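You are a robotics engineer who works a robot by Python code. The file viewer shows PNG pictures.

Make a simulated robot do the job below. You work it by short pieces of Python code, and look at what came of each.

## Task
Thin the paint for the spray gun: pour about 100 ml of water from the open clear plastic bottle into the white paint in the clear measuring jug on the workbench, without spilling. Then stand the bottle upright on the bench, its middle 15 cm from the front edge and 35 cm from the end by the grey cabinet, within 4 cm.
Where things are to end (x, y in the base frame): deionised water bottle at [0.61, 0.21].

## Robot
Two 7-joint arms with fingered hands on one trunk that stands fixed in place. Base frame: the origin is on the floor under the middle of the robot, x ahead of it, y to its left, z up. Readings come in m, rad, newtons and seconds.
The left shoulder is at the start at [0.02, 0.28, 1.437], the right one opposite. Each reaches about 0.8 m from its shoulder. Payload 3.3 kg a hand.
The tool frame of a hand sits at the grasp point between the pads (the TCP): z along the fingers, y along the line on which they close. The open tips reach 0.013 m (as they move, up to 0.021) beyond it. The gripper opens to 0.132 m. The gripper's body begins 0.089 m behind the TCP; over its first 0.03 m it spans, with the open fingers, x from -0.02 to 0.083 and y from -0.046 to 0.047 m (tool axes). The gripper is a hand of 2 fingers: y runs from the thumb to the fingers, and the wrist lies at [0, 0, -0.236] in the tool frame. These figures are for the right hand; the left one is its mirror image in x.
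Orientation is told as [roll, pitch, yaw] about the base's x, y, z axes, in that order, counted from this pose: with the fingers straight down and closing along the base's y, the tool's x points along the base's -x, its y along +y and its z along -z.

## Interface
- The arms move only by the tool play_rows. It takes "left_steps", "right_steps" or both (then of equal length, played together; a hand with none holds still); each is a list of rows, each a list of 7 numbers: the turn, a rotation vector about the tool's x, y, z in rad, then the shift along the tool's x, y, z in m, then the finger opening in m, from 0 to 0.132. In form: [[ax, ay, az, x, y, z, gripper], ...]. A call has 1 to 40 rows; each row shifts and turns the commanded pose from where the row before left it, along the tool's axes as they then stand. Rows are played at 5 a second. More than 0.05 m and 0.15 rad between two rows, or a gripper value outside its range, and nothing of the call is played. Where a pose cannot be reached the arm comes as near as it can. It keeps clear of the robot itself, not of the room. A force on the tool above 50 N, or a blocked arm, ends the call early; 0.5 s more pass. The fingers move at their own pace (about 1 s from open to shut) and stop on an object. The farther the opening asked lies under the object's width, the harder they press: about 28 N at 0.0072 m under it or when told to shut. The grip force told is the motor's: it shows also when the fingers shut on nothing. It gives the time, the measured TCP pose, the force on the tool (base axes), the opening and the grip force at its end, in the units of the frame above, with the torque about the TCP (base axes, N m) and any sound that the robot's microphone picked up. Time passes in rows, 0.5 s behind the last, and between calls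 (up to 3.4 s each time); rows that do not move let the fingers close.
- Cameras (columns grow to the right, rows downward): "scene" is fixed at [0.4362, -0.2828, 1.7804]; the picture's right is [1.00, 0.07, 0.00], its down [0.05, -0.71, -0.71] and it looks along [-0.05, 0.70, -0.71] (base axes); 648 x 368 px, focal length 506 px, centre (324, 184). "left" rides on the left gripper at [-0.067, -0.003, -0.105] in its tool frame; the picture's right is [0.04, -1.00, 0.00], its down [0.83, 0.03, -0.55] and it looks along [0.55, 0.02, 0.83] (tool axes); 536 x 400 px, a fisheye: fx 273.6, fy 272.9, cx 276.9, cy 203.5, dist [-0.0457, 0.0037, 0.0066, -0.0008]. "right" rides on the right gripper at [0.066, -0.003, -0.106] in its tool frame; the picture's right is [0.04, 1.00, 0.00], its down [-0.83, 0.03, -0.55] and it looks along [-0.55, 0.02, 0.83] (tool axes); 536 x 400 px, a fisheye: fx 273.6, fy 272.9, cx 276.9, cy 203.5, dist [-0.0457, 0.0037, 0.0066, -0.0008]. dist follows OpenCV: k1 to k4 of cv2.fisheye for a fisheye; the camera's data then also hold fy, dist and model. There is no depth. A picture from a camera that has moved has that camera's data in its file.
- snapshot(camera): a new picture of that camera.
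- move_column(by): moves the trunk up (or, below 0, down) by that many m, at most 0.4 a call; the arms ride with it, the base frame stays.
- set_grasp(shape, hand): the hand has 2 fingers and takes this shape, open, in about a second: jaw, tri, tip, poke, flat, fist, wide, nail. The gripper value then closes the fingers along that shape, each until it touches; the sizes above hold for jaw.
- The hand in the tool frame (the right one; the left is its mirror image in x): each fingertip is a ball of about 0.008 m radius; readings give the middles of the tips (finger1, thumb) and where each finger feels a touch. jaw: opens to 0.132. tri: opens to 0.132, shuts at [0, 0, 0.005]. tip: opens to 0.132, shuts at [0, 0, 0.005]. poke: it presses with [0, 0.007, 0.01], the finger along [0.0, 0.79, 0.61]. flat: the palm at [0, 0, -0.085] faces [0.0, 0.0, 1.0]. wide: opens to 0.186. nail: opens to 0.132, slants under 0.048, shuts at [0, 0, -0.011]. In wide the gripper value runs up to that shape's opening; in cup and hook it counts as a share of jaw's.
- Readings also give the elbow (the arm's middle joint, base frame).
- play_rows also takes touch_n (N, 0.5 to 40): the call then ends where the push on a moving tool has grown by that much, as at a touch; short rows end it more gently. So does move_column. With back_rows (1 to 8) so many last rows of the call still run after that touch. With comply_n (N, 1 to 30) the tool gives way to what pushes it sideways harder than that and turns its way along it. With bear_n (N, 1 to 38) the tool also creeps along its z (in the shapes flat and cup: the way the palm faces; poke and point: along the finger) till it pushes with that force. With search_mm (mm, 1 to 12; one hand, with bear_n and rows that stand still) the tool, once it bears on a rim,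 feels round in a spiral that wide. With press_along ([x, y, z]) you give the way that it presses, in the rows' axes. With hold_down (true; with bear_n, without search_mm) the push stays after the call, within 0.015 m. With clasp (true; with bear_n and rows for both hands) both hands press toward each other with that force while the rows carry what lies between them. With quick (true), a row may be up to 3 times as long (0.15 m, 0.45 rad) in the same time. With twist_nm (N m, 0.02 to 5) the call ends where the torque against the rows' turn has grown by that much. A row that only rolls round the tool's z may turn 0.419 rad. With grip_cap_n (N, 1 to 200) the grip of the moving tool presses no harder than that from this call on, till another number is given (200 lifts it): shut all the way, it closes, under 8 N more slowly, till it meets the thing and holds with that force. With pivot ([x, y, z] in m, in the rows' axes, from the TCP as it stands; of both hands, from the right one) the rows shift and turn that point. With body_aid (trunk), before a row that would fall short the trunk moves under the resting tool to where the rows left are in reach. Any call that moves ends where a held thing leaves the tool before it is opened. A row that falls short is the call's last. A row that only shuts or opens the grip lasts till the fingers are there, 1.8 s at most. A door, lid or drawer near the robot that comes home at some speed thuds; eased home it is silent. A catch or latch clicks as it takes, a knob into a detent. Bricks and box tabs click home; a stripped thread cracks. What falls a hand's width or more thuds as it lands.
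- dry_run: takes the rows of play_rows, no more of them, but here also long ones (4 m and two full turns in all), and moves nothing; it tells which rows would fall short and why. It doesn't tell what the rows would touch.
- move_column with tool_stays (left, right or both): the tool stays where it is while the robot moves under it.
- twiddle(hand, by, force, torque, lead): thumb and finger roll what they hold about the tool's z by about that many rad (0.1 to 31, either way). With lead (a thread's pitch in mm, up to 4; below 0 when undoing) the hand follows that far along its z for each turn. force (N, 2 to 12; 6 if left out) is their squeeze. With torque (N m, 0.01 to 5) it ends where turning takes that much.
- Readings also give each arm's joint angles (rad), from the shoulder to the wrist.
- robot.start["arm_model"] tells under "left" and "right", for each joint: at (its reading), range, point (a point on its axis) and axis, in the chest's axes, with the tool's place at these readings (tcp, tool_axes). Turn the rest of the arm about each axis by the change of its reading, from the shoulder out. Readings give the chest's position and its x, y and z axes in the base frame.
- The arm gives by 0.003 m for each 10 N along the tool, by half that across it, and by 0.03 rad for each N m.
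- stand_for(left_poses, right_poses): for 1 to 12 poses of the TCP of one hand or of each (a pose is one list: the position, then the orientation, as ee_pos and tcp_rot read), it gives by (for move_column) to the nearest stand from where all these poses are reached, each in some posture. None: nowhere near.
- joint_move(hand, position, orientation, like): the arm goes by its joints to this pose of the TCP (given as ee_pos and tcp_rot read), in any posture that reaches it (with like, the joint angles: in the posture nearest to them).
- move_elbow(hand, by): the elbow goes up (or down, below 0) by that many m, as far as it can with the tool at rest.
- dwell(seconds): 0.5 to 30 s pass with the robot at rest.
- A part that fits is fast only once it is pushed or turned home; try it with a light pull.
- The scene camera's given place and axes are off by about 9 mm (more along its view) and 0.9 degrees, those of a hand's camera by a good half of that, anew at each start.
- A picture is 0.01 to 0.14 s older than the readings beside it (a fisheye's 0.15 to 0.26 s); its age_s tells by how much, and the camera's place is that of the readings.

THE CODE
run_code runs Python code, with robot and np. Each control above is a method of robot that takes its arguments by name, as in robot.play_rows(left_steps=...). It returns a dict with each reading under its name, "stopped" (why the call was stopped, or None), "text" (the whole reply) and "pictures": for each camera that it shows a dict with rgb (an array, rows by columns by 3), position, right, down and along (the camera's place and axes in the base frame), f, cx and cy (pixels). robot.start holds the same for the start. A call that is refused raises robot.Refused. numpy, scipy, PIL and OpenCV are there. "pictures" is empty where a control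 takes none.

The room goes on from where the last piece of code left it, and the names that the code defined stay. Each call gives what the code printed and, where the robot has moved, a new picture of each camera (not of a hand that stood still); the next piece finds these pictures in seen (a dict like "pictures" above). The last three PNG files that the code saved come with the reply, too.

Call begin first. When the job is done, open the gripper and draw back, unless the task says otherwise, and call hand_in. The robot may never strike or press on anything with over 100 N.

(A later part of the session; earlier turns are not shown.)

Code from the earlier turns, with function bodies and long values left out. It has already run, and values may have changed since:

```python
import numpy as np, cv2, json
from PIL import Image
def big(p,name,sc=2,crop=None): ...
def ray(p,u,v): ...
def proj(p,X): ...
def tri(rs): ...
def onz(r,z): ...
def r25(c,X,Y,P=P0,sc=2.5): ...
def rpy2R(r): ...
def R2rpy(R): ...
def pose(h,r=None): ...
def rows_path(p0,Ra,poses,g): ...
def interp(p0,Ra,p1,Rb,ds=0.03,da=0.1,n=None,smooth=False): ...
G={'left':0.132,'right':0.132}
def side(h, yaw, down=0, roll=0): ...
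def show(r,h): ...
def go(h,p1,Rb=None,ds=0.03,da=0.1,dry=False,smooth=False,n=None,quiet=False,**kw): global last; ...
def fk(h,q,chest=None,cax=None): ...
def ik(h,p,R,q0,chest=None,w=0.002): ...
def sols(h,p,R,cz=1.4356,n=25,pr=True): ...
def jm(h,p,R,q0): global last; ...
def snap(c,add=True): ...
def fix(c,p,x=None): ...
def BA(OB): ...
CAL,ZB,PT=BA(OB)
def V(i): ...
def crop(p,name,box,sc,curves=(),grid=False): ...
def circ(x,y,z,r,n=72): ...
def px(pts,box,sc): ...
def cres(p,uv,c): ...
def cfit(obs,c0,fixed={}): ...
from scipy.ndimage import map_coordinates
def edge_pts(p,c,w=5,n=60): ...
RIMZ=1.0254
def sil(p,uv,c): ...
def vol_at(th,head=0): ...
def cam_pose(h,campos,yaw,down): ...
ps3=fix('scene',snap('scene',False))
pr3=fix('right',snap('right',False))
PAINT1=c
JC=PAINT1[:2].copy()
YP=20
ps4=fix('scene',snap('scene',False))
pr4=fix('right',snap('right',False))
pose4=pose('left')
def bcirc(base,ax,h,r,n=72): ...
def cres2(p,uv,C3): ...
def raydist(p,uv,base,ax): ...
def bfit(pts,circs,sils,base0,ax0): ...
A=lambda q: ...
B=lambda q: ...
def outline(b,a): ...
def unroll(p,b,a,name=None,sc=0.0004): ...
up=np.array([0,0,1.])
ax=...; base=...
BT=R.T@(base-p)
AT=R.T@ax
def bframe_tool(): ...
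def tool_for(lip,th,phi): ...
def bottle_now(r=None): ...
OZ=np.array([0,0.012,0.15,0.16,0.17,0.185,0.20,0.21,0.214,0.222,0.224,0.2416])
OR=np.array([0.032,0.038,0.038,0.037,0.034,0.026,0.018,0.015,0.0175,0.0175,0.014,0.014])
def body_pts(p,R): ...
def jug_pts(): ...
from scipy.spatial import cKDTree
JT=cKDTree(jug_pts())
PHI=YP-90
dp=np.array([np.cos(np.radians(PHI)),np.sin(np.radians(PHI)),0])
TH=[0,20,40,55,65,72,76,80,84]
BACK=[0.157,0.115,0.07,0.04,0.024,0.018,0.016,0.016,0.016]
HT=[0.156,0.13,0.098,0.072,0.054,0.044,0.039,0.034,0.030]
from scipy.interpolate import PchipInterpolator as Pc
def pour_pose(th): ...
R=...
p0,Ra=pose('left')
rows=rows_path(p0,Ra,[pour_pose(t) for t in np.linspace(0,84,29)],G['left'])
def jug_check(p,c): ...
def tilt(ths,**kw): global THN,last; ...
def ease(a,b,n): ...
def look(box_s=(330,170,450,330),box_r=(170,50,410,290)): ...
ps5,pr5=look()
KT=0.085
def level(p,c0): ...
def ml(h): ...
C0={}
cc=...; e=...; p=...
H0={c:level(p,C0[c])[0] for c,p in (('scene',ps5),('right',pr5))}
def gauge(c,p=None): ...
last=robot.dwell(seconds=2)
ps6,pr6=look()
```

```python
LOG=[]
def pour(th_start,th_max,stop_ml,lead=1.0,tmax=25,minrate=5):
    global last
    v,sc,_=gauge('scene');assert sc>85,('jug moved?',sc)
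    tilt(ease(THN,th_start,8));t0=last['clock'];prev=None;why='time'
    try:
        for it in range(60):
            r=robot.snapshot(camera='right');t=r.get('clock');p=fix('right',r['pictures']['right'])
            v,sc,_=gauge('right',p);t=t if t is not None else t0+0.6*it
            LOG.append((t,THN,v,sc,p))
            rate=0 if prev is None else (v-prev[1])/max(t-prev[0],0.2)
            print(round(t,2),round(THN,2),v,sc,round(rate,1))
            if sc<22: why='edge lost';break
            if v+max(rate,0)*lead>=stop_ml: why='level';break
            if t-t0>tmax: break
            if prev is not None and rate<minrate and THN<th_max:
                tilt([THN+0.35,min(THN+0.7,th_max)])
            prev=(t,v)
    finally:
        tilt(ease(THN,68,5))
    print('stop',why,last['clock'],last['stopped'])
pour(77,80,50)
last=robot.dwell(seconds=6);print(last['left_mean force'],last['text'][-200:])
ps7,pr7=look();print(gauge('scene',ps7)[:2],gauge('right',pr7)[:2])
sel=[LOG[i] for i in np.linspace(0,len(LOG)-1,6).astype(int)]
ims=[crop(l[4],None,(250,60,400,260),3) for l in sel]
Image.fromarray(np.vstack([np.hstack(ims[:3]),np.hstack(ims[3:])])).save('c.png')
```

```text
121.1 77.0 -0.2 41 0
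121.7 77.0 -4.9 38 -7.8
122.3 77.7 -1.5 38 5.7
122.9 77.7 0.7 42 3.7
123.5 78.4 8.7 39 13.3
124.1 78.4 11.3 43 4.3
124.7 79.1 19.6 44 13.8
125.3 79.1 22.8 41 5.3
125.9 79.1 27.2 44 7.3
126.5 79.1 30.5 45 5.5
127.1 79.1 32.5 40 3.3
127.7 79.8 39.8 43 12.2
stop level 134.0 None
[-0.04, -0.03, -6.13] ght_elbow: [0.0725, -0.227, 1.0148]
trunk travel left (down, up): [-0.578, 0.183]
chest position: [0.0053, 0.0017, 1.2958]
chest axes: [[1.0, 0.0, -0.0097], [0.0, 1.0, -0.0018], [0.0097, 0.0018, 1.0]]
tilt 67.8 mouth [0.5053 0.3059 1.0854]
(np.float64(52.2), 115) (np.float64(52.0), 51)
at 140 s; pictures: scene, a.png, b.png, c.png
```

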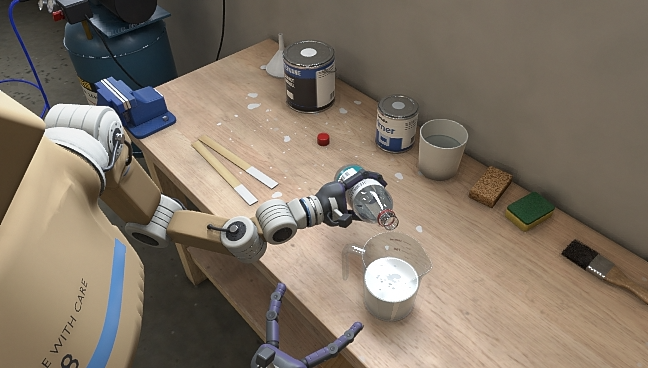

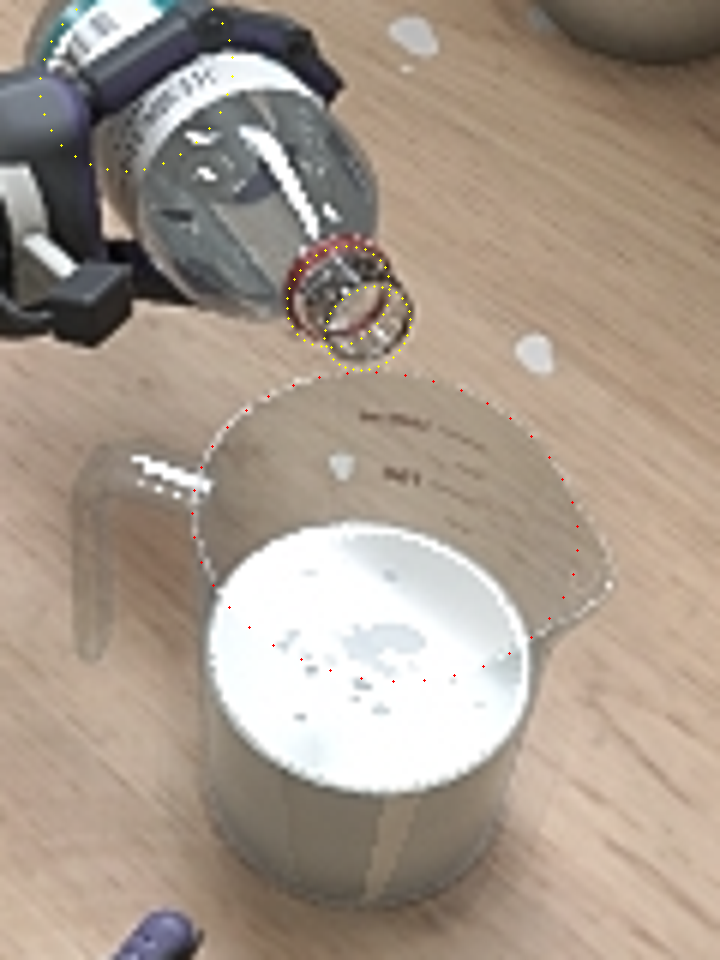

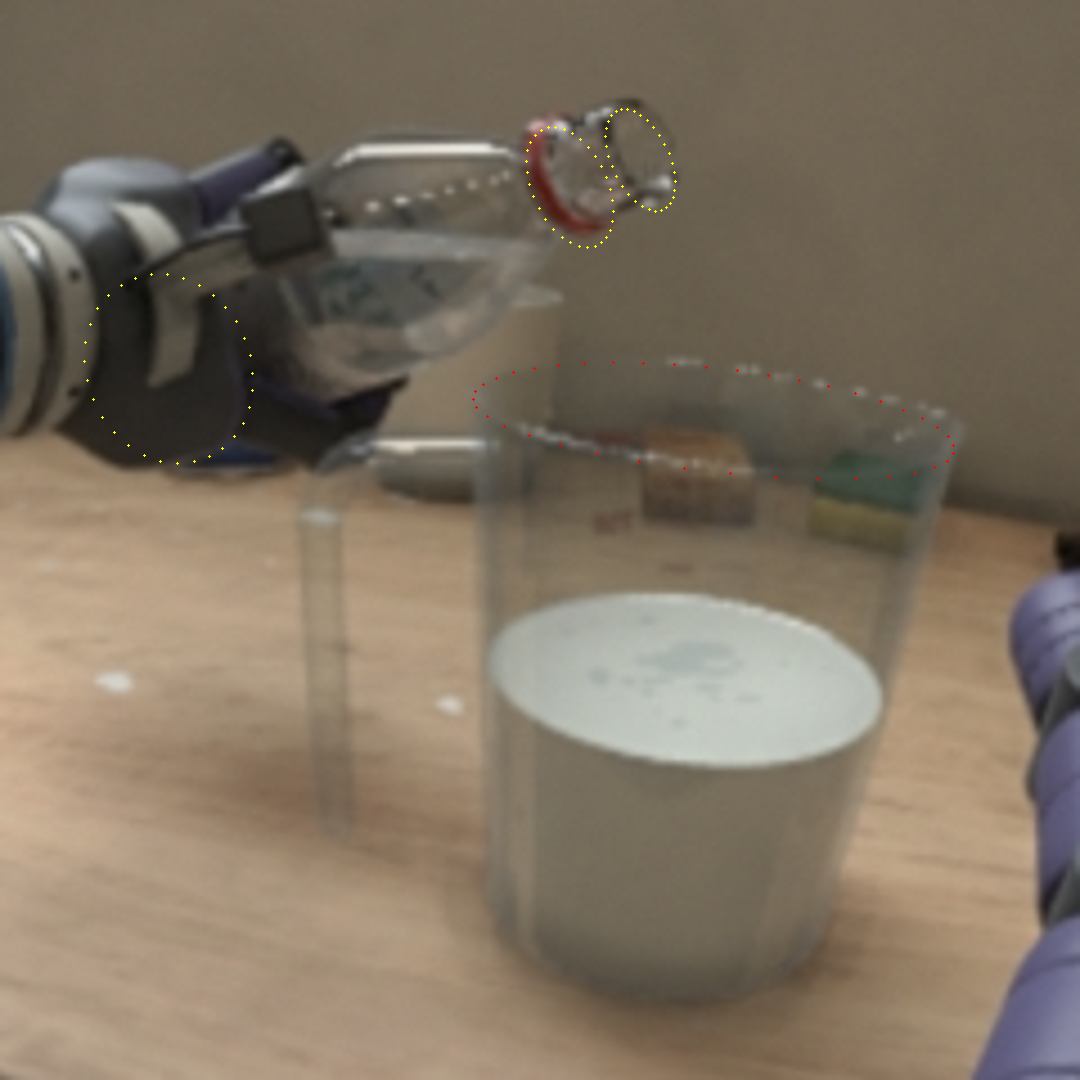

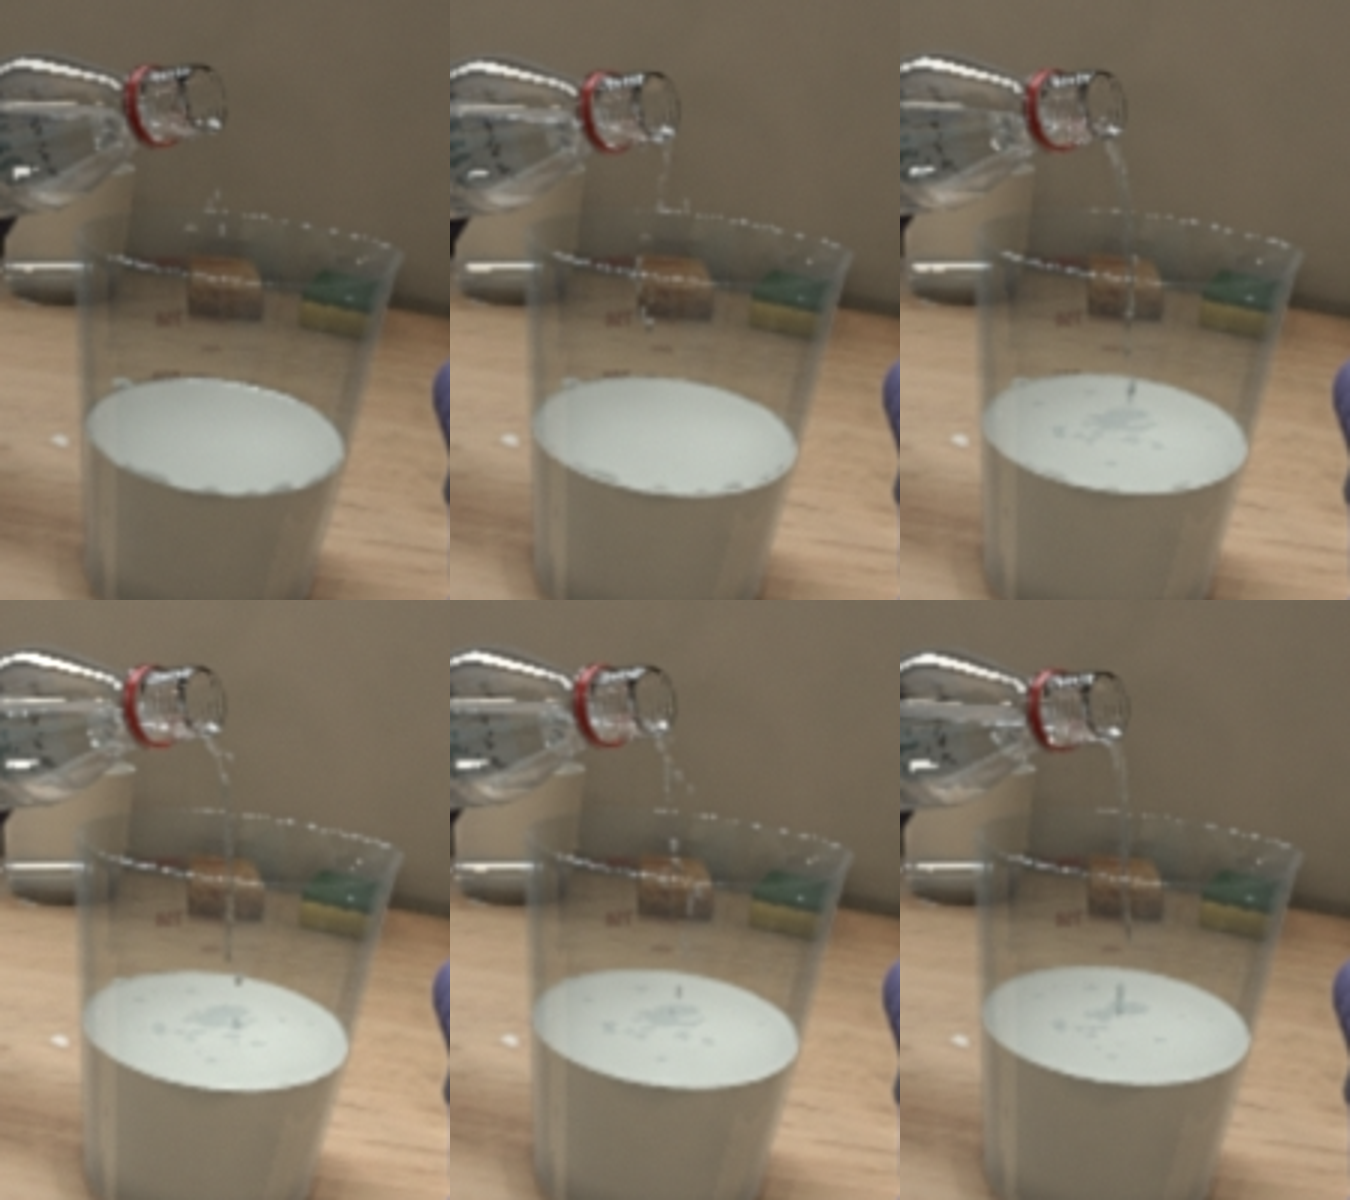

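```python
last=robot.dwell(seconds=15);print('weight',last['left_mean force'])
LOG=[]
def pour2(th_start,th_max,goal):
    global last
    v,sc,_=gauge('scene');assert sc>85,('jug moved?',sc)
    tilt(ease(THN,th_start,10));prev=None;why='count';moved=True
    try:
        for it in range(36):
            v,sc,p=gauge('right');LOG.append((it,THN,v,sc,p))
            d=0 if prev is None else v-prev
            print(it,round(THN,2),v,sc,round(d,1))
            if sc<22: why='edge lost';break
            if v+1.5*max(d,0)+1>=goal: why='level';break
            need=2.8 if v<goal-22 else 1.0
            if not moved and d<need and THN<th_max:
                st=0.6 if v<goal-22 else 0.3
                tilt([THN+st/2,min(THN+st,th_max)]);moved=True
            else: moved=False
            prev=v
    finally:
        tilt(ease(THN,68,5))
    print('stop',why,last['clock'],last['stopped'])
pour2(80.2,82.6,99)
last=robot.dwell(seconds=4);last=robot.dwell(seconds=15);print(last['left_mean force'])
ps8,pr8=look();print(gauge('scene',ps8)[:2],gauge('right',pr8)[:2])
sel=[LOG[i] for i in np.linspace(0,len(LOG)-1,6).astype(int)]
ims=[crop(l[4],None,(250,60,400,260),3) for l in sel]
Image.fromarray(np.vstack([np.hstack(ims[:3]),np.hstack(ims[3:])])).save('c.png')
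```

```text
weight [-0.02, 0.04, -6.19]
0 80.2 49.7 44 0
1 80.2 53.9 45 4.2
2 80.2 57.1 46 3.2
3 80.2 60.5 46 3.4
4 80.2 62.7 45 2.2
5 80.8 69.4 43 6.7
6 80.8 74.0 45 4.6
7 80.8 75.8 48 1.8
8 81.4 85.0 43 9.2
stop level 166.8 None
[-0.01, -0.01, -5.68]
tilt 68.35 mouth [0.5065 0.3058 1.0854]
(np.float64(94.9), 117) (np.float64(94.8), 56)
at 186 s; pictures: scene, a.png, b.png, c.png
```

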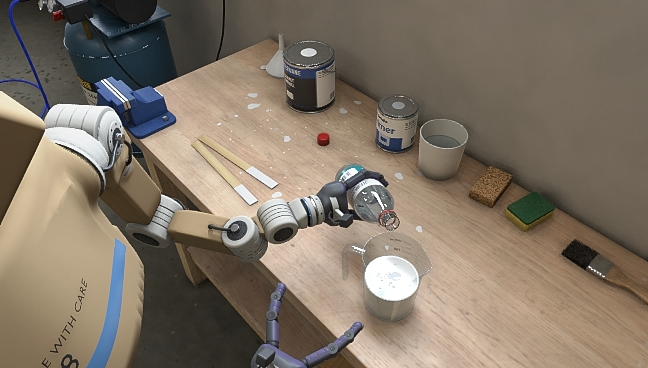

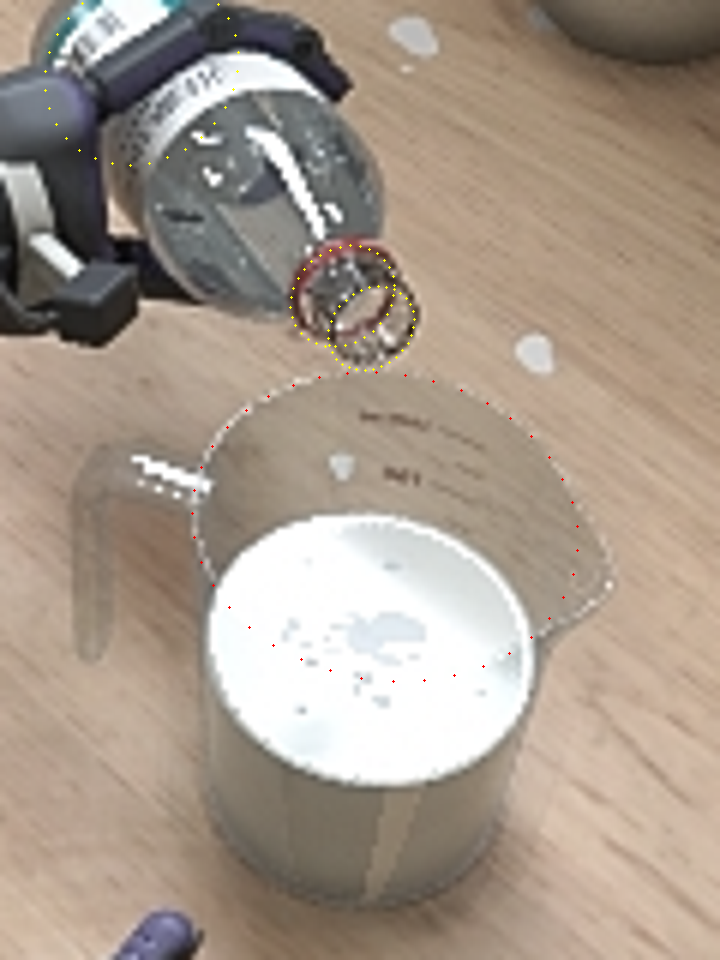

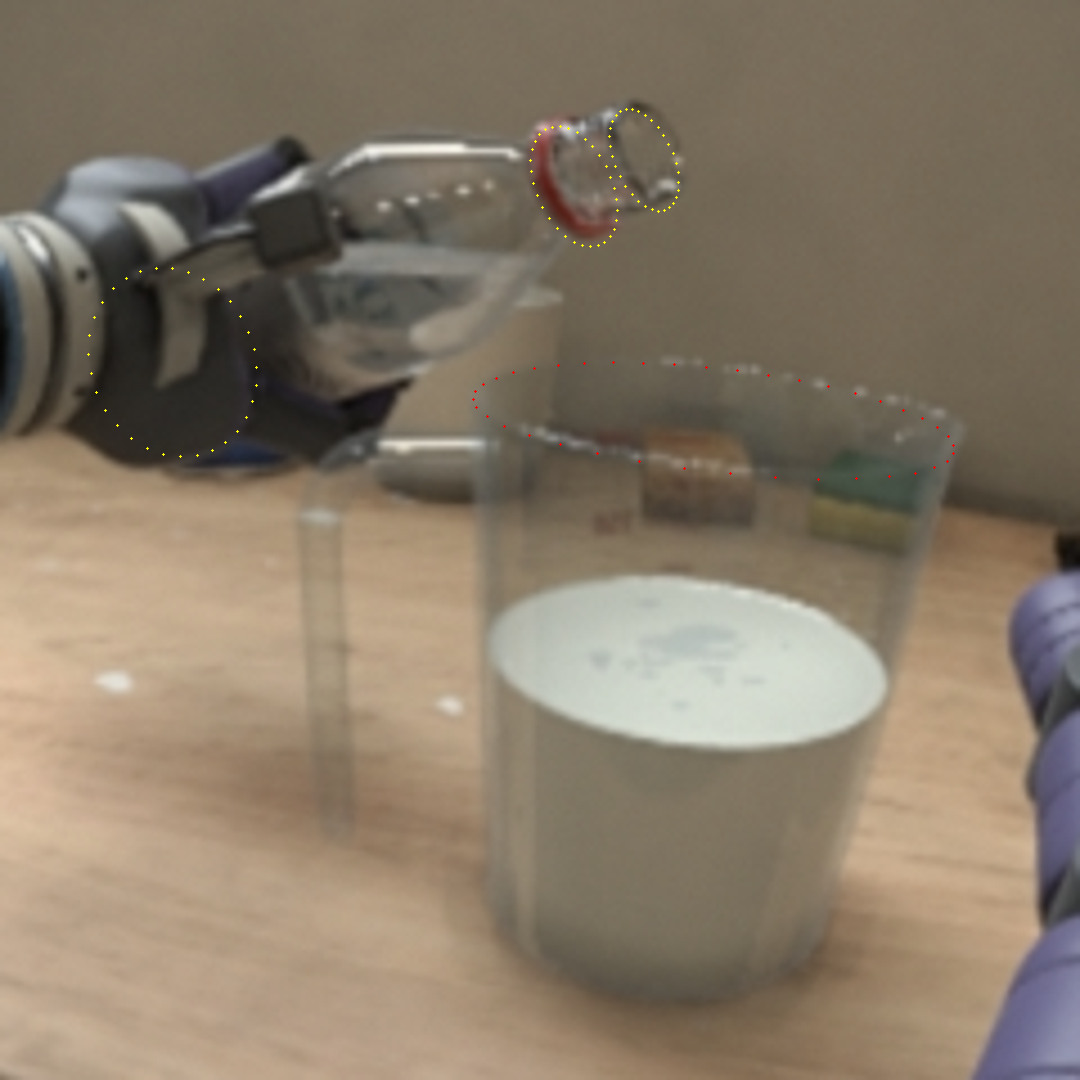

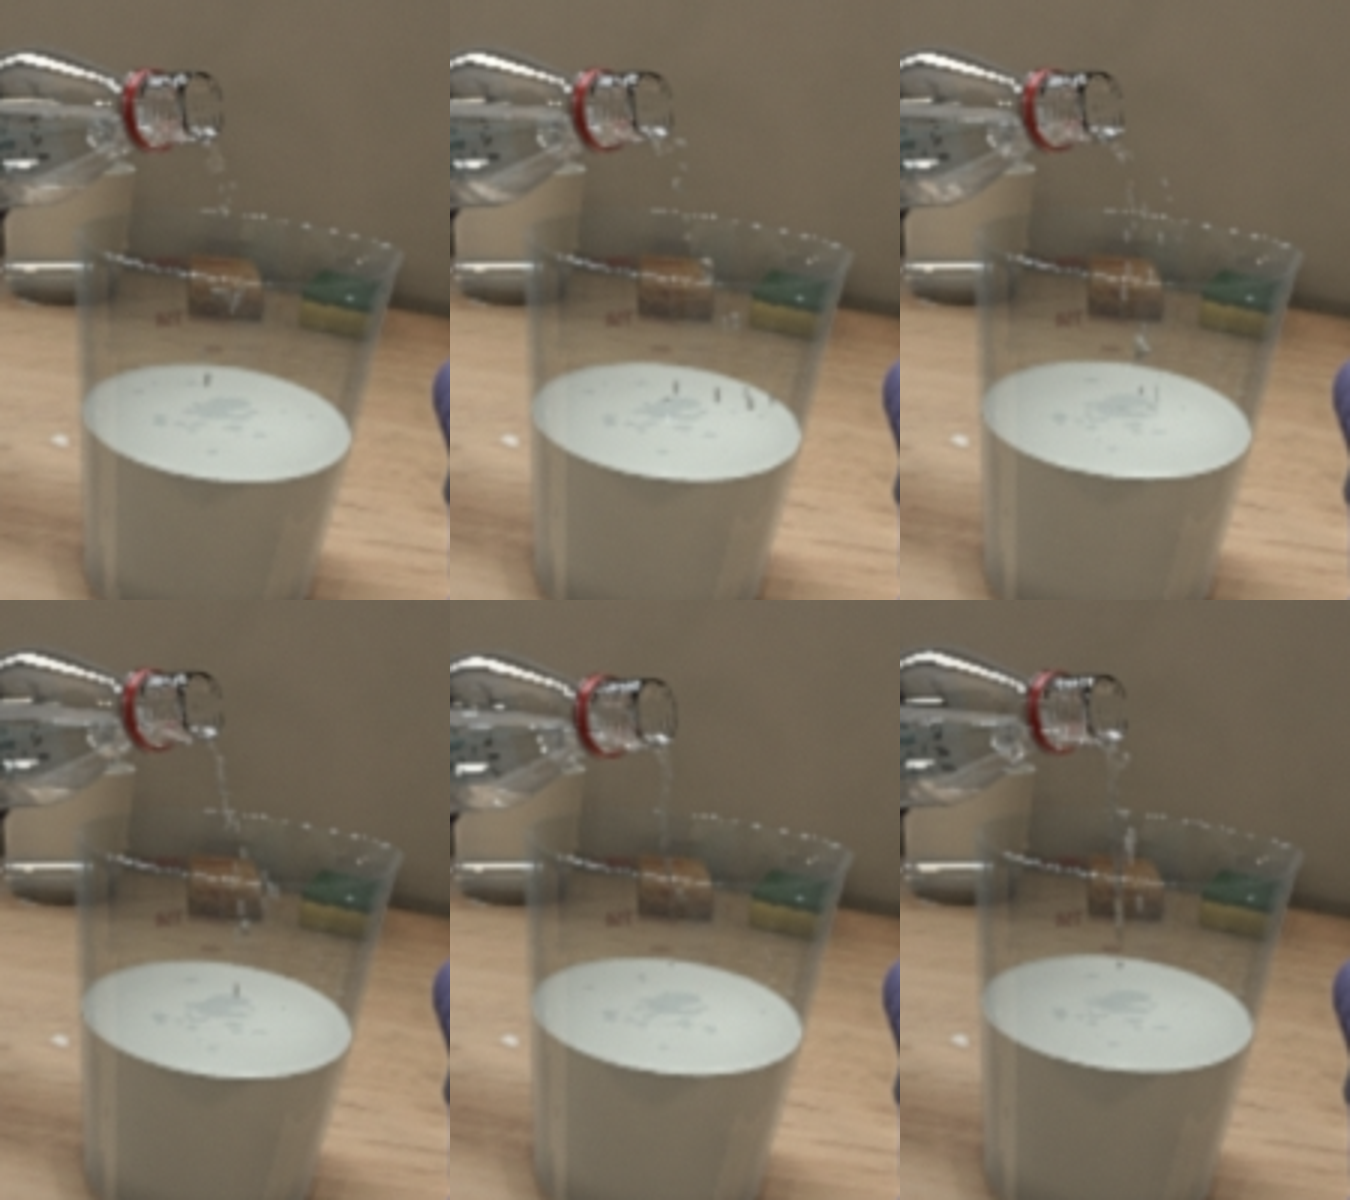

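```python
tilt(ease(68,0,32));show(last,'left')
Wa=[]
for i in range(2):
    last=robot.dwell(seconds=15);Wa.append(last['left_mean force'])
print(Wa)
ps9=fix('scene',snap('scene',False));pr9=fix('right',snap('right',False));pose9=pose('left');b,a=bottle_now();print(b,a)
print(gauge('scene',ps9)[:2],gauge('right',pr9)[:2])
Image.fromarray(np.hstack([crop(ps4,None,(320,190,470,345),5),crop(ps9,None,(320,190,470,345),5)])).save('c.png')
crop(ps9,'a.png',(310,105,400,240),7.5,outline(b,a))
crop(pr9,'b.png',(160,0,300,210),5,outline(b,a))
```

```text
left pos [0.497, 0.4552, 1.0357] rot [-0.057, -1.431, 0.403] F [-0.4, 0.3, -5.5] T [0.08, -0.24, -0.03] w 0.0296 gf 28.2 q [-0.122, 0.271, 0.066, 1.99, 0.3, -0.51, 1.756] el [0.0147, 0.3607, 1.0192] stop None
[[-0.1, -0.01, -5.68], [0.01, 0.02, -5.71]]
[0.4543 0.4384 0.9407] [0.0051 0.0032 1.    ]
(np.float64(94.6), 116) (np.float64(95.0), 58)
at 222 s; pictures: scene, left, c.png, a.png, b.png
```

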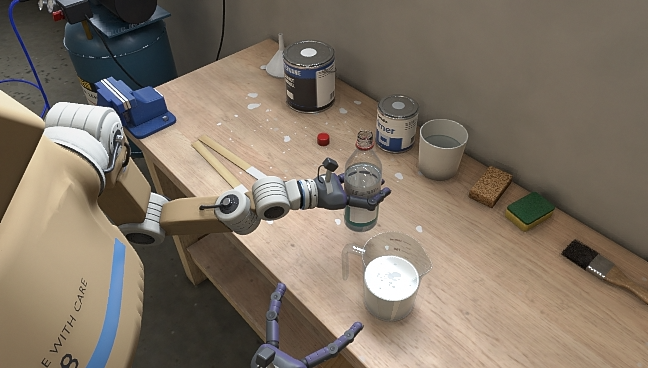

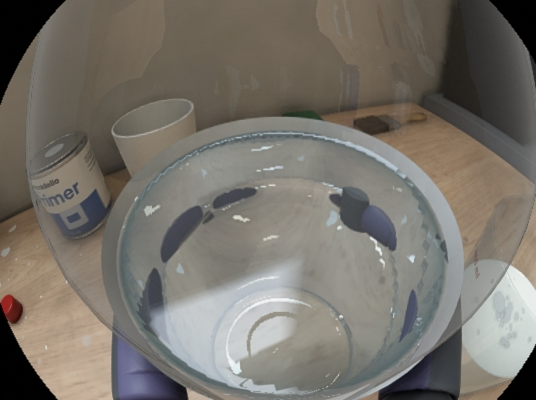

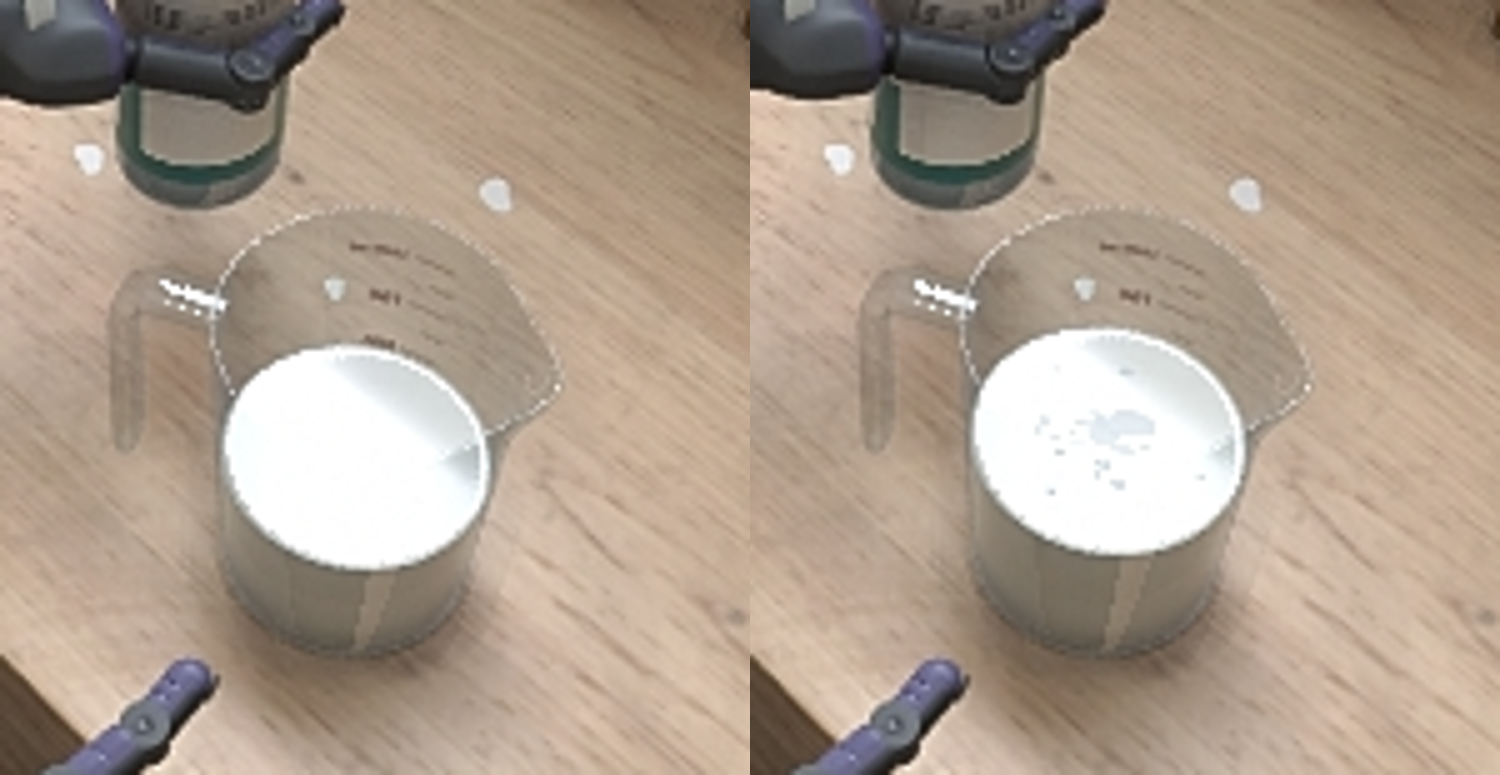

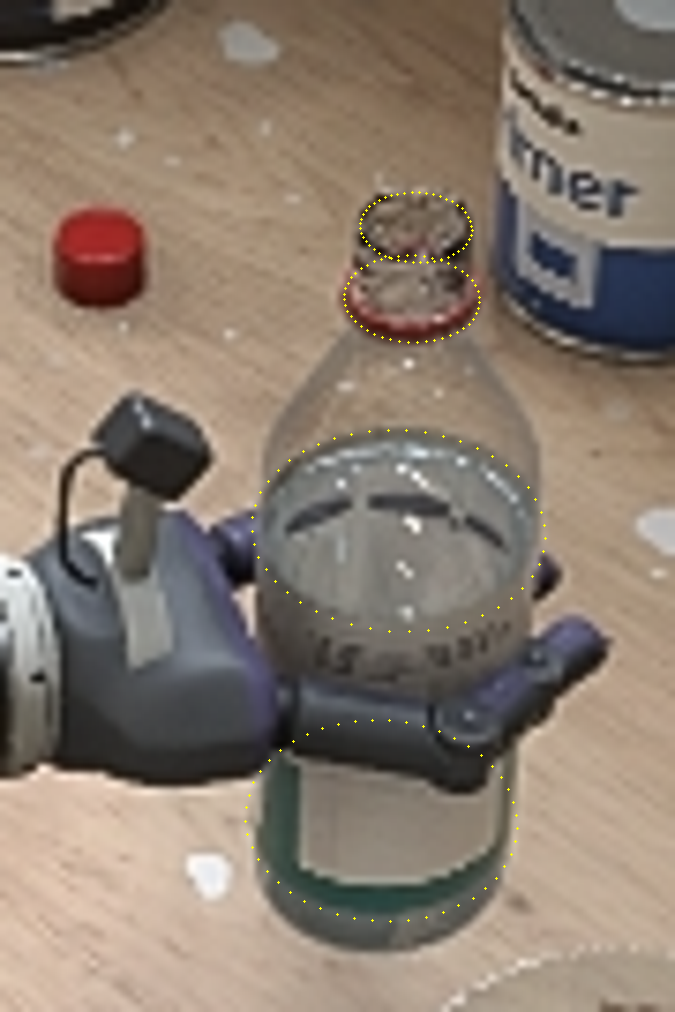

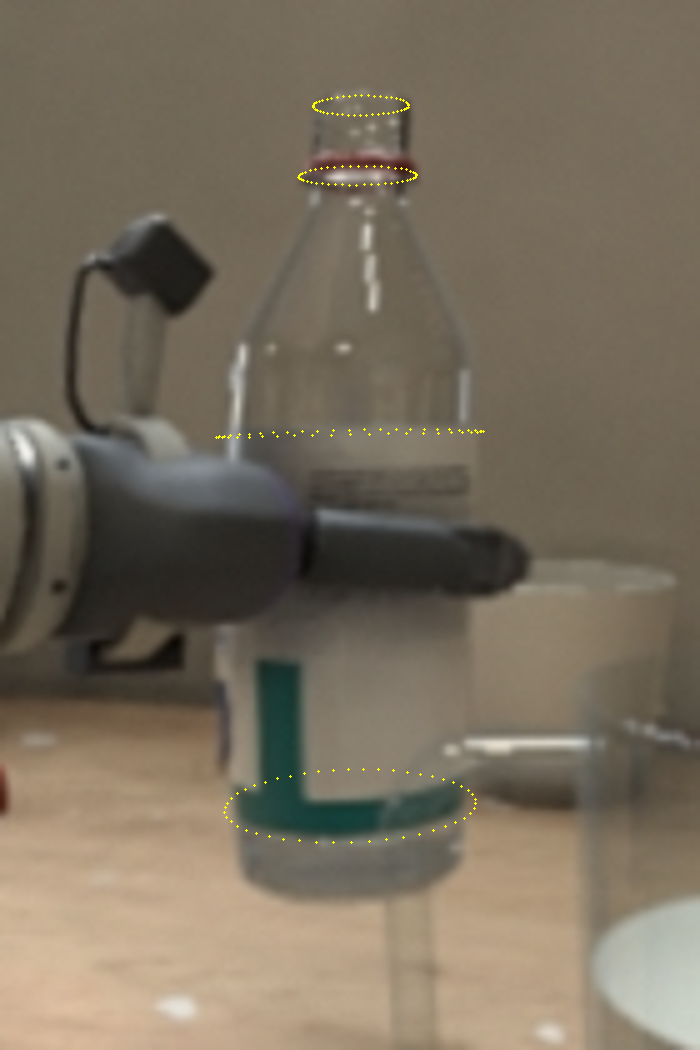

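```python
A=lambda q:px(q,(310,105),7.5);B=lambda q:px(q,(160,0),5)
base,ax=bfit([(ps9,A([(415,226)])[0],0.2416),(ps9,A([(411,291)])[0],0.2187),(pr9,B([(361,99)])[0],0.2416),(pr9,B([(362,167)])[0],0.2187)],
 [(ps9,A([(270,872),(315,903),(380,914),(450,899),(495,866)]),0.024,0.0368),(pr9,B([(250,826),(300,835),(360,835),(440,823)]),0.024,0.0368)],
 [],b,a)
p,R=pose9;print(base,ax,'tool frame base',R.T@(base-p),'axis',R.T@ax,'old',BT,AT)
BT=R.T@(base-p);AT=R.T@ax
def place_pose(xy,yaw,zbase):
    y=np.radians(yaw-90);d=np.array([np.cos(y),np.sin(y),0]);Bw=np.c_[d,np.cross(up,d),up];R=Bw@bframe_tool().T
    return np.r_[xy,zbase]-R@BT,R
def hand_pts(open_):
    ch=[(0.035,-0.088),(0.06,-0.04),(0.045,-0.014),(0.02,0.003)] if not open_ else [(0.035,-0.088),(0.062,-0.04),(0.070,-0.012),(0.075,0.005)]
    ch=np.array(ch);t=np.linspace(0,3,25);c=np.c_[np.interp(t,range(4),ch[:,0]),np.interp(t,range(4),ch[:,1])]
    f=[[0,sg*y,z] for sg in(-1,1) for y,z in c]+[[x,sg*0.036,z] for x in (-0.02,0,0.02) for sg in(-1,1) for z in np.linspace(-0.25,-0.095,12)]
    return np.array(f)
def clear(p,R):
    return [round(JT.query(p+hand_pts(o)@R.T)[0].min()-0.011,3) for o in (0,1)]+[round(JT.query(body_pts(p,R)[0])[0].min(),3)]
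TG=np.array([0.61,0.21]);aw=(TG-JC)/np.linalg.norm(TG-JC)
q0=np.array(last['left_joint angles'])
for yaw in (35,42,50,58):
  for off in (0.015,0.022):
    p,R=place_pose(TG+aw*off,yaw,ZB);o=[]
    for cz in (1.2,1.12,1.05):
        q,e=ik('left',p,R,np.array([0.9,-0.1,0.,0.7,1.2,1.2,1.5]),np.array([0.005,0.002,cz]),w=0.0005);o.append((cz,round(e,3),q.round(2).tolist()))
    print(yaw,off,clear(p,R),o)
for yaw in (42,50):
    p,R=place_pose(TG+aw*0.02,yaw,ZB)
    print(robot.stand_for(left_poses=[[float(x) for x in np.r_[pp,R2rpy(R)]] for pp in (p,p+up*0.18,p-R[:,2]*0.1)])['text'])
```

```text
rms 0.32
[0.4527 0.4361 0.9425] [0.0119 0.0074 0.9999] tool frame base [ 0.0993 -0.0016 -0.0345] axis [-0.9913 -0.0109 -0.1311] old [ 0.1008  0.0001 -0.032 ] [-0.9902 -0.0126 -0.1388]
35 0.015 [np.float64(0.013), np.float64(0.012), np.float64(0.036)] [(1.2, np.float64(0.0), [0.9, -0.35, -0.65, 0.46, 1.17, -0.36, 1.88]), (1.12, np.float64(0.0), [0.9, -0.35, -0.51, 0.84, 1.25, -0.39, 1.46]), (1.05, np.float64(0.0), [1.02, -0.35, -0.53, 0.93, 1.33, -0.52, 1.28])]
35 0.022 [np.float64(0.02), np.float64(0.019), np.float64(0.043)] [(1.2, np.float64(0.0), [0.97, -0.35, -0.86, 0.29, 1.12, -0.53, 2.11]), (1.12, np.float64(0.0), [0.94, -0.35, -0.56, 0.75, 1.24, -0.42, 1.53]), (1.05, np.float64(0.0), [1.05, -0.35, -0.56, 0.85, 1.32, -0.54, 1.35])]
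42 0.015 [np.float64(0.009), np.float64(0.008), np.float64(0.036)] [(1.2, np.float64(0.0), [1.04, -0.35, -1.38, 0.12, 0.89, -1.01, 2.6]), (1.12, np.float64(0.0), [1.1, -0.35, -0.97, 0.38, 1.29, -0.8, 1.92]), (1.05, np.float64(0.0), [1.19, -0.35, -0.84, 0.53, 1.4, -0.79, 1.63])]
42 0.022 [np.float64(0.016), np.float64(0.014), np.float64(0.043)] [(1.2, np.float64(0.0), [1.07, -0.35, -1.46, 0.1, 0.75, -1.07, 2.75]), (1.12, np.float64(0.0), [1.13, -0.35, -1.09, 0.31, 1.2, -0.91, 2.07]), (1.05, np.float64(0.0), [1.23, -0.35, -0.94, 0.44, 1.34, -0.89, 1.75])]
50 0.015 [np.float64(0.006), np.float64(0.004), np.float64(0.036)] [(1.2, np.float64(0.007), [1.11, -0.31, -1.61, 0.2, 0.58, -1.33, 2.95]), (1.12, np.float64(0.0), [1.21, -0.35, -1.45, 0.19, 0.9, -1.3, 2.5]), (1.05, np.float64(0.0), [1.32, -0.35, -1.36, 0.25, 1.1, -1.31, 2.18])]
50 0.022 [np.float64(0.012), np.float64(0.01), np.float64(0.043)] [(1.2, np.float64(0.012), [1.11, -0.31, -1.6, 0.2, 0.57, -1.32, 2.95]), (1.12, np.float64(0.0), [1.23, -0.35, -1.48, 0.18, 0.76, -1.32, 2.64]), (1.05, np.float64(0.0), [1.33, -0.35, -1.39, 0.23, 0.98, -1.34, 2.3])]
58 0.015 [np.float64(0.004), np.float64(-0.001), np.float64(0.036)] [(1.2, np.float64(0.026), [1.13, -0.32, -1.61, 0.2, 0.57, -1.44, 2.95]), (1.12, np.float64(0.006), [1.28, -0.34, -1.57, 0.2, 0.44, -1.52, 2.95]), (1.05, np.float64(0.0), [1.4, -0.35, -1.51, 0.2, 0.55, -1.54, 2.74])]
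58 0.022 [np.float64(0.011), np.float64(0.005), np.float64(0.043)] [(1.2, np.float64(0.031), [1.13, -0.32, -1.6, 0.2, 0.57, -1.44, 2.95]), (1.12, np.float64(0.011), [1.28, -0.34, -1.56, 0.2, 0.44, -1.51, 2.95]), (1.05, np.float64(0.0), [1.43, -0.35, -1.5, 0.2, 0.31, -1.54, 2.95])]
by: None
by: None
at 222 s; pictures: scene
```

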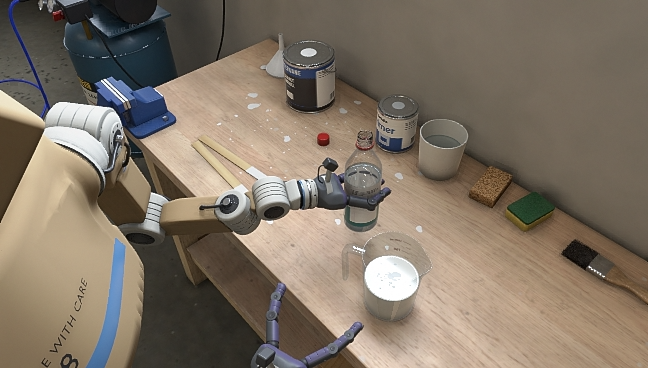

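```python
for yaw in (10,15,20,25,30,35):
    for off in (0.01,0.018):
        best=max([(min(clear(*place_pose(TG+off*np.array([np.cos(a_),np.sin(a_)]),yaw,ZB))),round(np.degrees(a_))) for a_ in np.radians(np.arange(-100,10,10))])
        print(yaw,off,best,end=' | ')
    p,R=place_pose(TG+aw*0.015,yaw,ZB)
    r=robot.stand_for(left_poses=[[float(x) for x in np.r_[pp,R2rpy(R)]] for pp in (p,p+up*0.18,p-R[:,2]*0.1)])
    r1=robot.stand_for(left_poses=[[float(x) for x in np.r_[p,R2rpy(R)]]])
    print(r['text'],r1['text'])
    for cz in (1.29,1.22,1.15):
        q,e=ik('left',p,R,np.array([0.7,-0.1,-0.4,1.0,0.8,-0.3,1.7]),np.array([0.005,0.002,cz]),w=0.001);print('    ',cz,round(e,3),q.round(2))
```

```text
10 0.01 (np.float64(-0.009), -10) | 10 0.018 (np.float64(-0.004), -90) | by: -0.1 by: -0.2
     1.29 0.0 [ 0.54 -0.09 -0.49  0.93  0.6  -0.13  1.8 ]
     1.22 0.0 [ 0.53 -0.05 -0.51  1.23  0.63 -0.38  1.66]
     1.15 0.0 [ 0.59 -0.05 -0.5   1.41  0.68 -0.58  1.53]
15 0.01 (np.float64(-0.006), -50) | 15 0.018 (np.float64(0.002), -60) | by: -0.2 by: -0.2
     1.29 0.0 [ 0.58 -0.16 -0.47  0.82  0.71 -0.1   1.79]
     1.22 0.0 [ 0.57 -0.11 -0.51  1.15  0.75 -0.35  1.63]
     1.15 0.0 [ 0.63 -0.11 -0.51  1.33  0.82 -0.54  1.47]
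20 0.01 (np.float64(-0.0), -50) | 20 0.018 (np.float64(0.008), -60) | by: -0.2 by: -0.2
     1.29 0.0 [ 0.65 -0.25 -0.42  0.66  0.8  -0.03  1.79]
     1.22 0.0 [ 0.61 -0.18 -0.5   1.04  0.86 -0.3   1.61]
     1.15 0.0 [ 0.66 -0.18 -0.52  1.24  0.94 -0.48  1.43]
25 0.01 (np.float64(0.006), -60) | 25 0.018 (np.float64(0.014), -60) | by: -0.2 by: -0.2
     1.29 0.0 [ 0.84 -0.25 -1.17  0.2   0.9  -0.49  2.54]
     1.22 0.0 [ 0.67 -0.25 -0.48  0.9   0.96 -0.24  1.62]
     1.15 0.0 [ 0.71 -0.24 -0.5   1.12  1.04 -0.42  1.42]
30 0.01 (np.float64(0.009), -30) | 30 0.018 (np.float64(0.016), -30) | by: -0.2 by: -0.3
     1.29 0.001 [ 0.9  -0.22 -1.6   0.19  0.69 -0.88  2.95]
     1.22 0.0 [ 0.75 -0.33 -0.43  0.7   1.04 -0.16  1.67]
     1.15 0.0 [ 0.78 -0.31 -0.48  0.97  1.12 -0.35  1.45]
35 0.01 (np.float64(0.007), -10) | 35 0.018 (np.float64(0.015), -20) | by: None by: -0.3
     1.29 0.01 [ 0.92 -0.24 -1.6   0.19  0.69 -0.97  2.95]
     1.22 0.0 [ 0.95 -0.35 -0.91  0.23  1.1  -0.53  2.2 ]
     1.15 0.0 [ 0.88 -0.35 -0.52  0.75  1.21 -0.35  1.56]
at 222 s; pictures: scene
```

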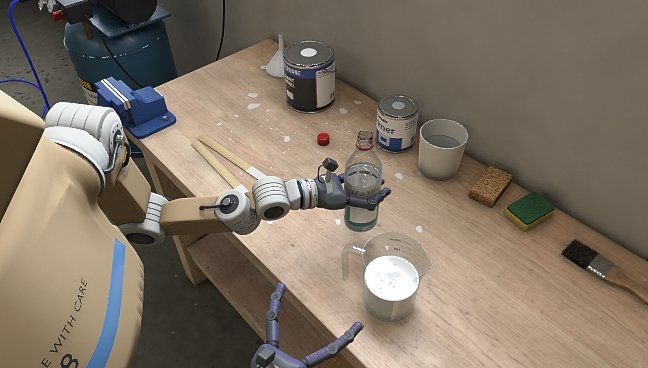

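```python
for yaw in (26,28,30):
  for ang in (-45,-60):
    xy=TG+0.02*np.array([np.cos(np.radians(ang)),np.sin(np.radians(ang))])
    print(yaw,ang,xy,np.array([clear(*place_pose(xy,yaw,ZB+h)) for h in (0,0.02,0.045,0.07,0.1)]).T.tolist())
pR2,RR2=np.array([0.46,-0.17,1.24]),side('right',50,0)
go('right',[0.38,0.02,1.10],side('right',58,-4),dry=True)
```

```text
26 -45 [0.6241 0.1959] [[0.016, 0.014, 0.011, 0.017, 0.037], [0.016, 0.014, 0.009, 0.017, 0.037], [0.041, 0.041, 0.041, 0.041, 0.041]]
26 -60 [0.62   0.1927] [[0.017, 0.015, 0.01, 0.018, 0.038], [0.017, 0.015, 0.008, 0.018, 0.038], [0.04, 0.04, 0.04, 0.04, 0.04]]
28 -45 [0.6241 0.1959] [[0.018, 0.016, 0.01, 0.019, 0.038], [0.018, 0.016, 0.008, 0.019, 0.038], [0.041, 0.041, 0.041, 0.041, 0.041]]
28 -60 [0.62   0.1927] [[0.018, 0.016, 0.01, 0.019, 0.039], [0.016, 0.015, 0.007, 0.019, 0.039], [0.04, 0.04, 0.04, 0.04, 0.04]]
30 -45 [0.6241 0.1959] [[0.019, 0.017, 0.009, 0.021, 0.039], [0.018, 0.016, 0.007, 0.02, 0.039], [0.041, 0.041, 0.041, 0.041, 0.041]]
30 -60 [0.62   0.1927] [[0.017, 0.015, 0.009, 0.021, 0.04], [0.016, 0.014, 0.006, 0.02, 0.04], [0.04, 0.04, 0.04, 0.04, 0.04]]
every row is in reach
right fingertips at the last pose, as now bent (base frame): [[0.444, -0.017, 1.099], [0.317, 0.062, 1.099]]
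at 222 s; pictures: scene
```

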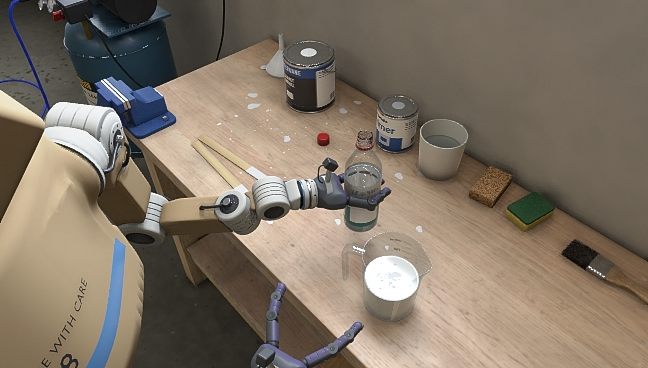

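```python
go('right',[0.38,0.02,1.10],side('right',58,-4),ds=0.02,smooth=True)
go('right',pR2,RR2,dry=True)
go('right',pR2,RR2,ds=0.025,smooth=True)
b,a=bottle_now()
p,R=place_pose(b[:2],20,1.065)
go('left',p,R,ds=0.012,smooth=True)
cc,e=jug_check(fix('scene',snap('scene',False)),np.r_[JC,0.961,0.0526]);print(cc,e)
```

```text
right pos [0.3783, 0.0184, 1.0966] rot [-3.129, 1.493, 1.029] F [-0.7, -0.1, -0.3] T [-0.02, 0.03, 0.01] w 0.1314 gf 0.1 q [-0.016, 0.162, -0.347, 2.072, -0.646, -0.171, 1.941] el [0.0436, -0.3169, 1.0069] stop None
  err [-0.0017 -0.0016 -0.0034] 0.009
every row is in reach
right fingertips at the last pose, as now bent (base frame): [[0.519, -0.214, 1.242], [0.404, -0.119, 1.242]]
right pos [0.4584, -0.1703, 1.2411] rot [3.004, 1.568, 0.732] F [0.6, -0.1, 0.6] T [0.03, 0.0, -0.02] w 0.1314 gf 0.0 q [0.387, 0.677, 0.054, 2.225, -0.892, -0.106, 2.801] el [0.1305, -0.4635, 1.0979] stop None
  err [-0.0016 -0.0003  0.0011] 0.0042
left pos [0.4973, 0.4548, 1.1581] rot [-0.095, -1.442, 0.445] F [-0.1, 0.2, -7.0] T [0.09, -0.26, 0.02] w 0.0296 gf 27.3 q [0.044, 0.361, 0.119, 2.262, 0.255, -0.949, 1.756] el [0.062, 0.3836, 1.0282] stop None
  err [ 0.0004  0.0012 -0.0008] 0.0039
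[0.5146 0.2799 0.961  0.052 ] 0.23
at 234 s; pictures: scene, right, left
```

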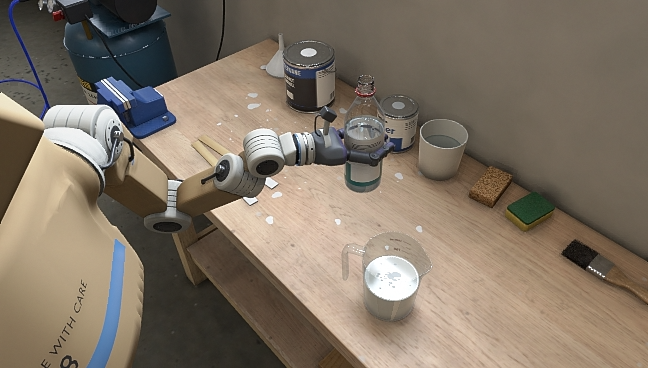

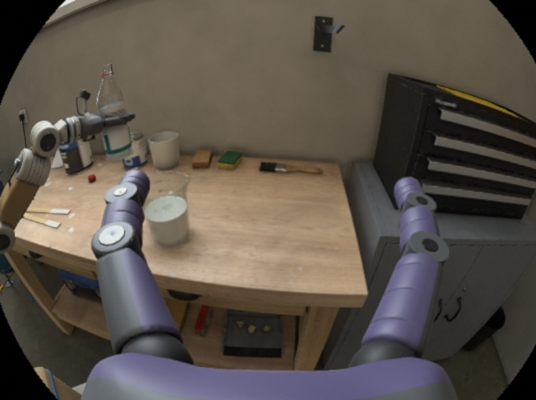

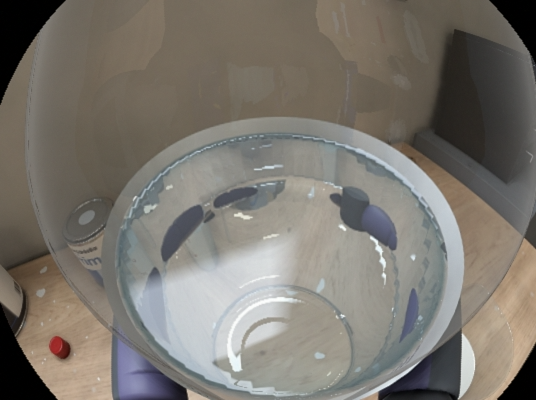

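```python
pr10=fix('right',snap('right'))
crop(pr10,'a.png',(100,140,420,340),4,[(circ(0.61,0.21,ZB,0.004,12),(0,255,0)),(np.array([PT['cFR']+t*(PT['cBR']-PT['cFR']) for t in np.linspace(0,1,40)]),(255,0,0)),(np.array([PT['cFR']+t*np.array([-0.705,0.709,0]) for t in np.linspace(0,0.7,40)]),(255,0,0))])
XY=np.array([0.623,0.195]);YF=28
pH,RH=place_pose(XY+[0.002,-0.008],YF,1.065)
go('left',pH,RH,ds=0.016,smooth=True,dry=True)
```

```text
every row is in reach
left fingertips at the last pose, as now bent (base frame): [[0.657, 0.22, 1.158], [0.674, 0.195, 1.158]]
at 234 s; pictures: scene, a.png
```

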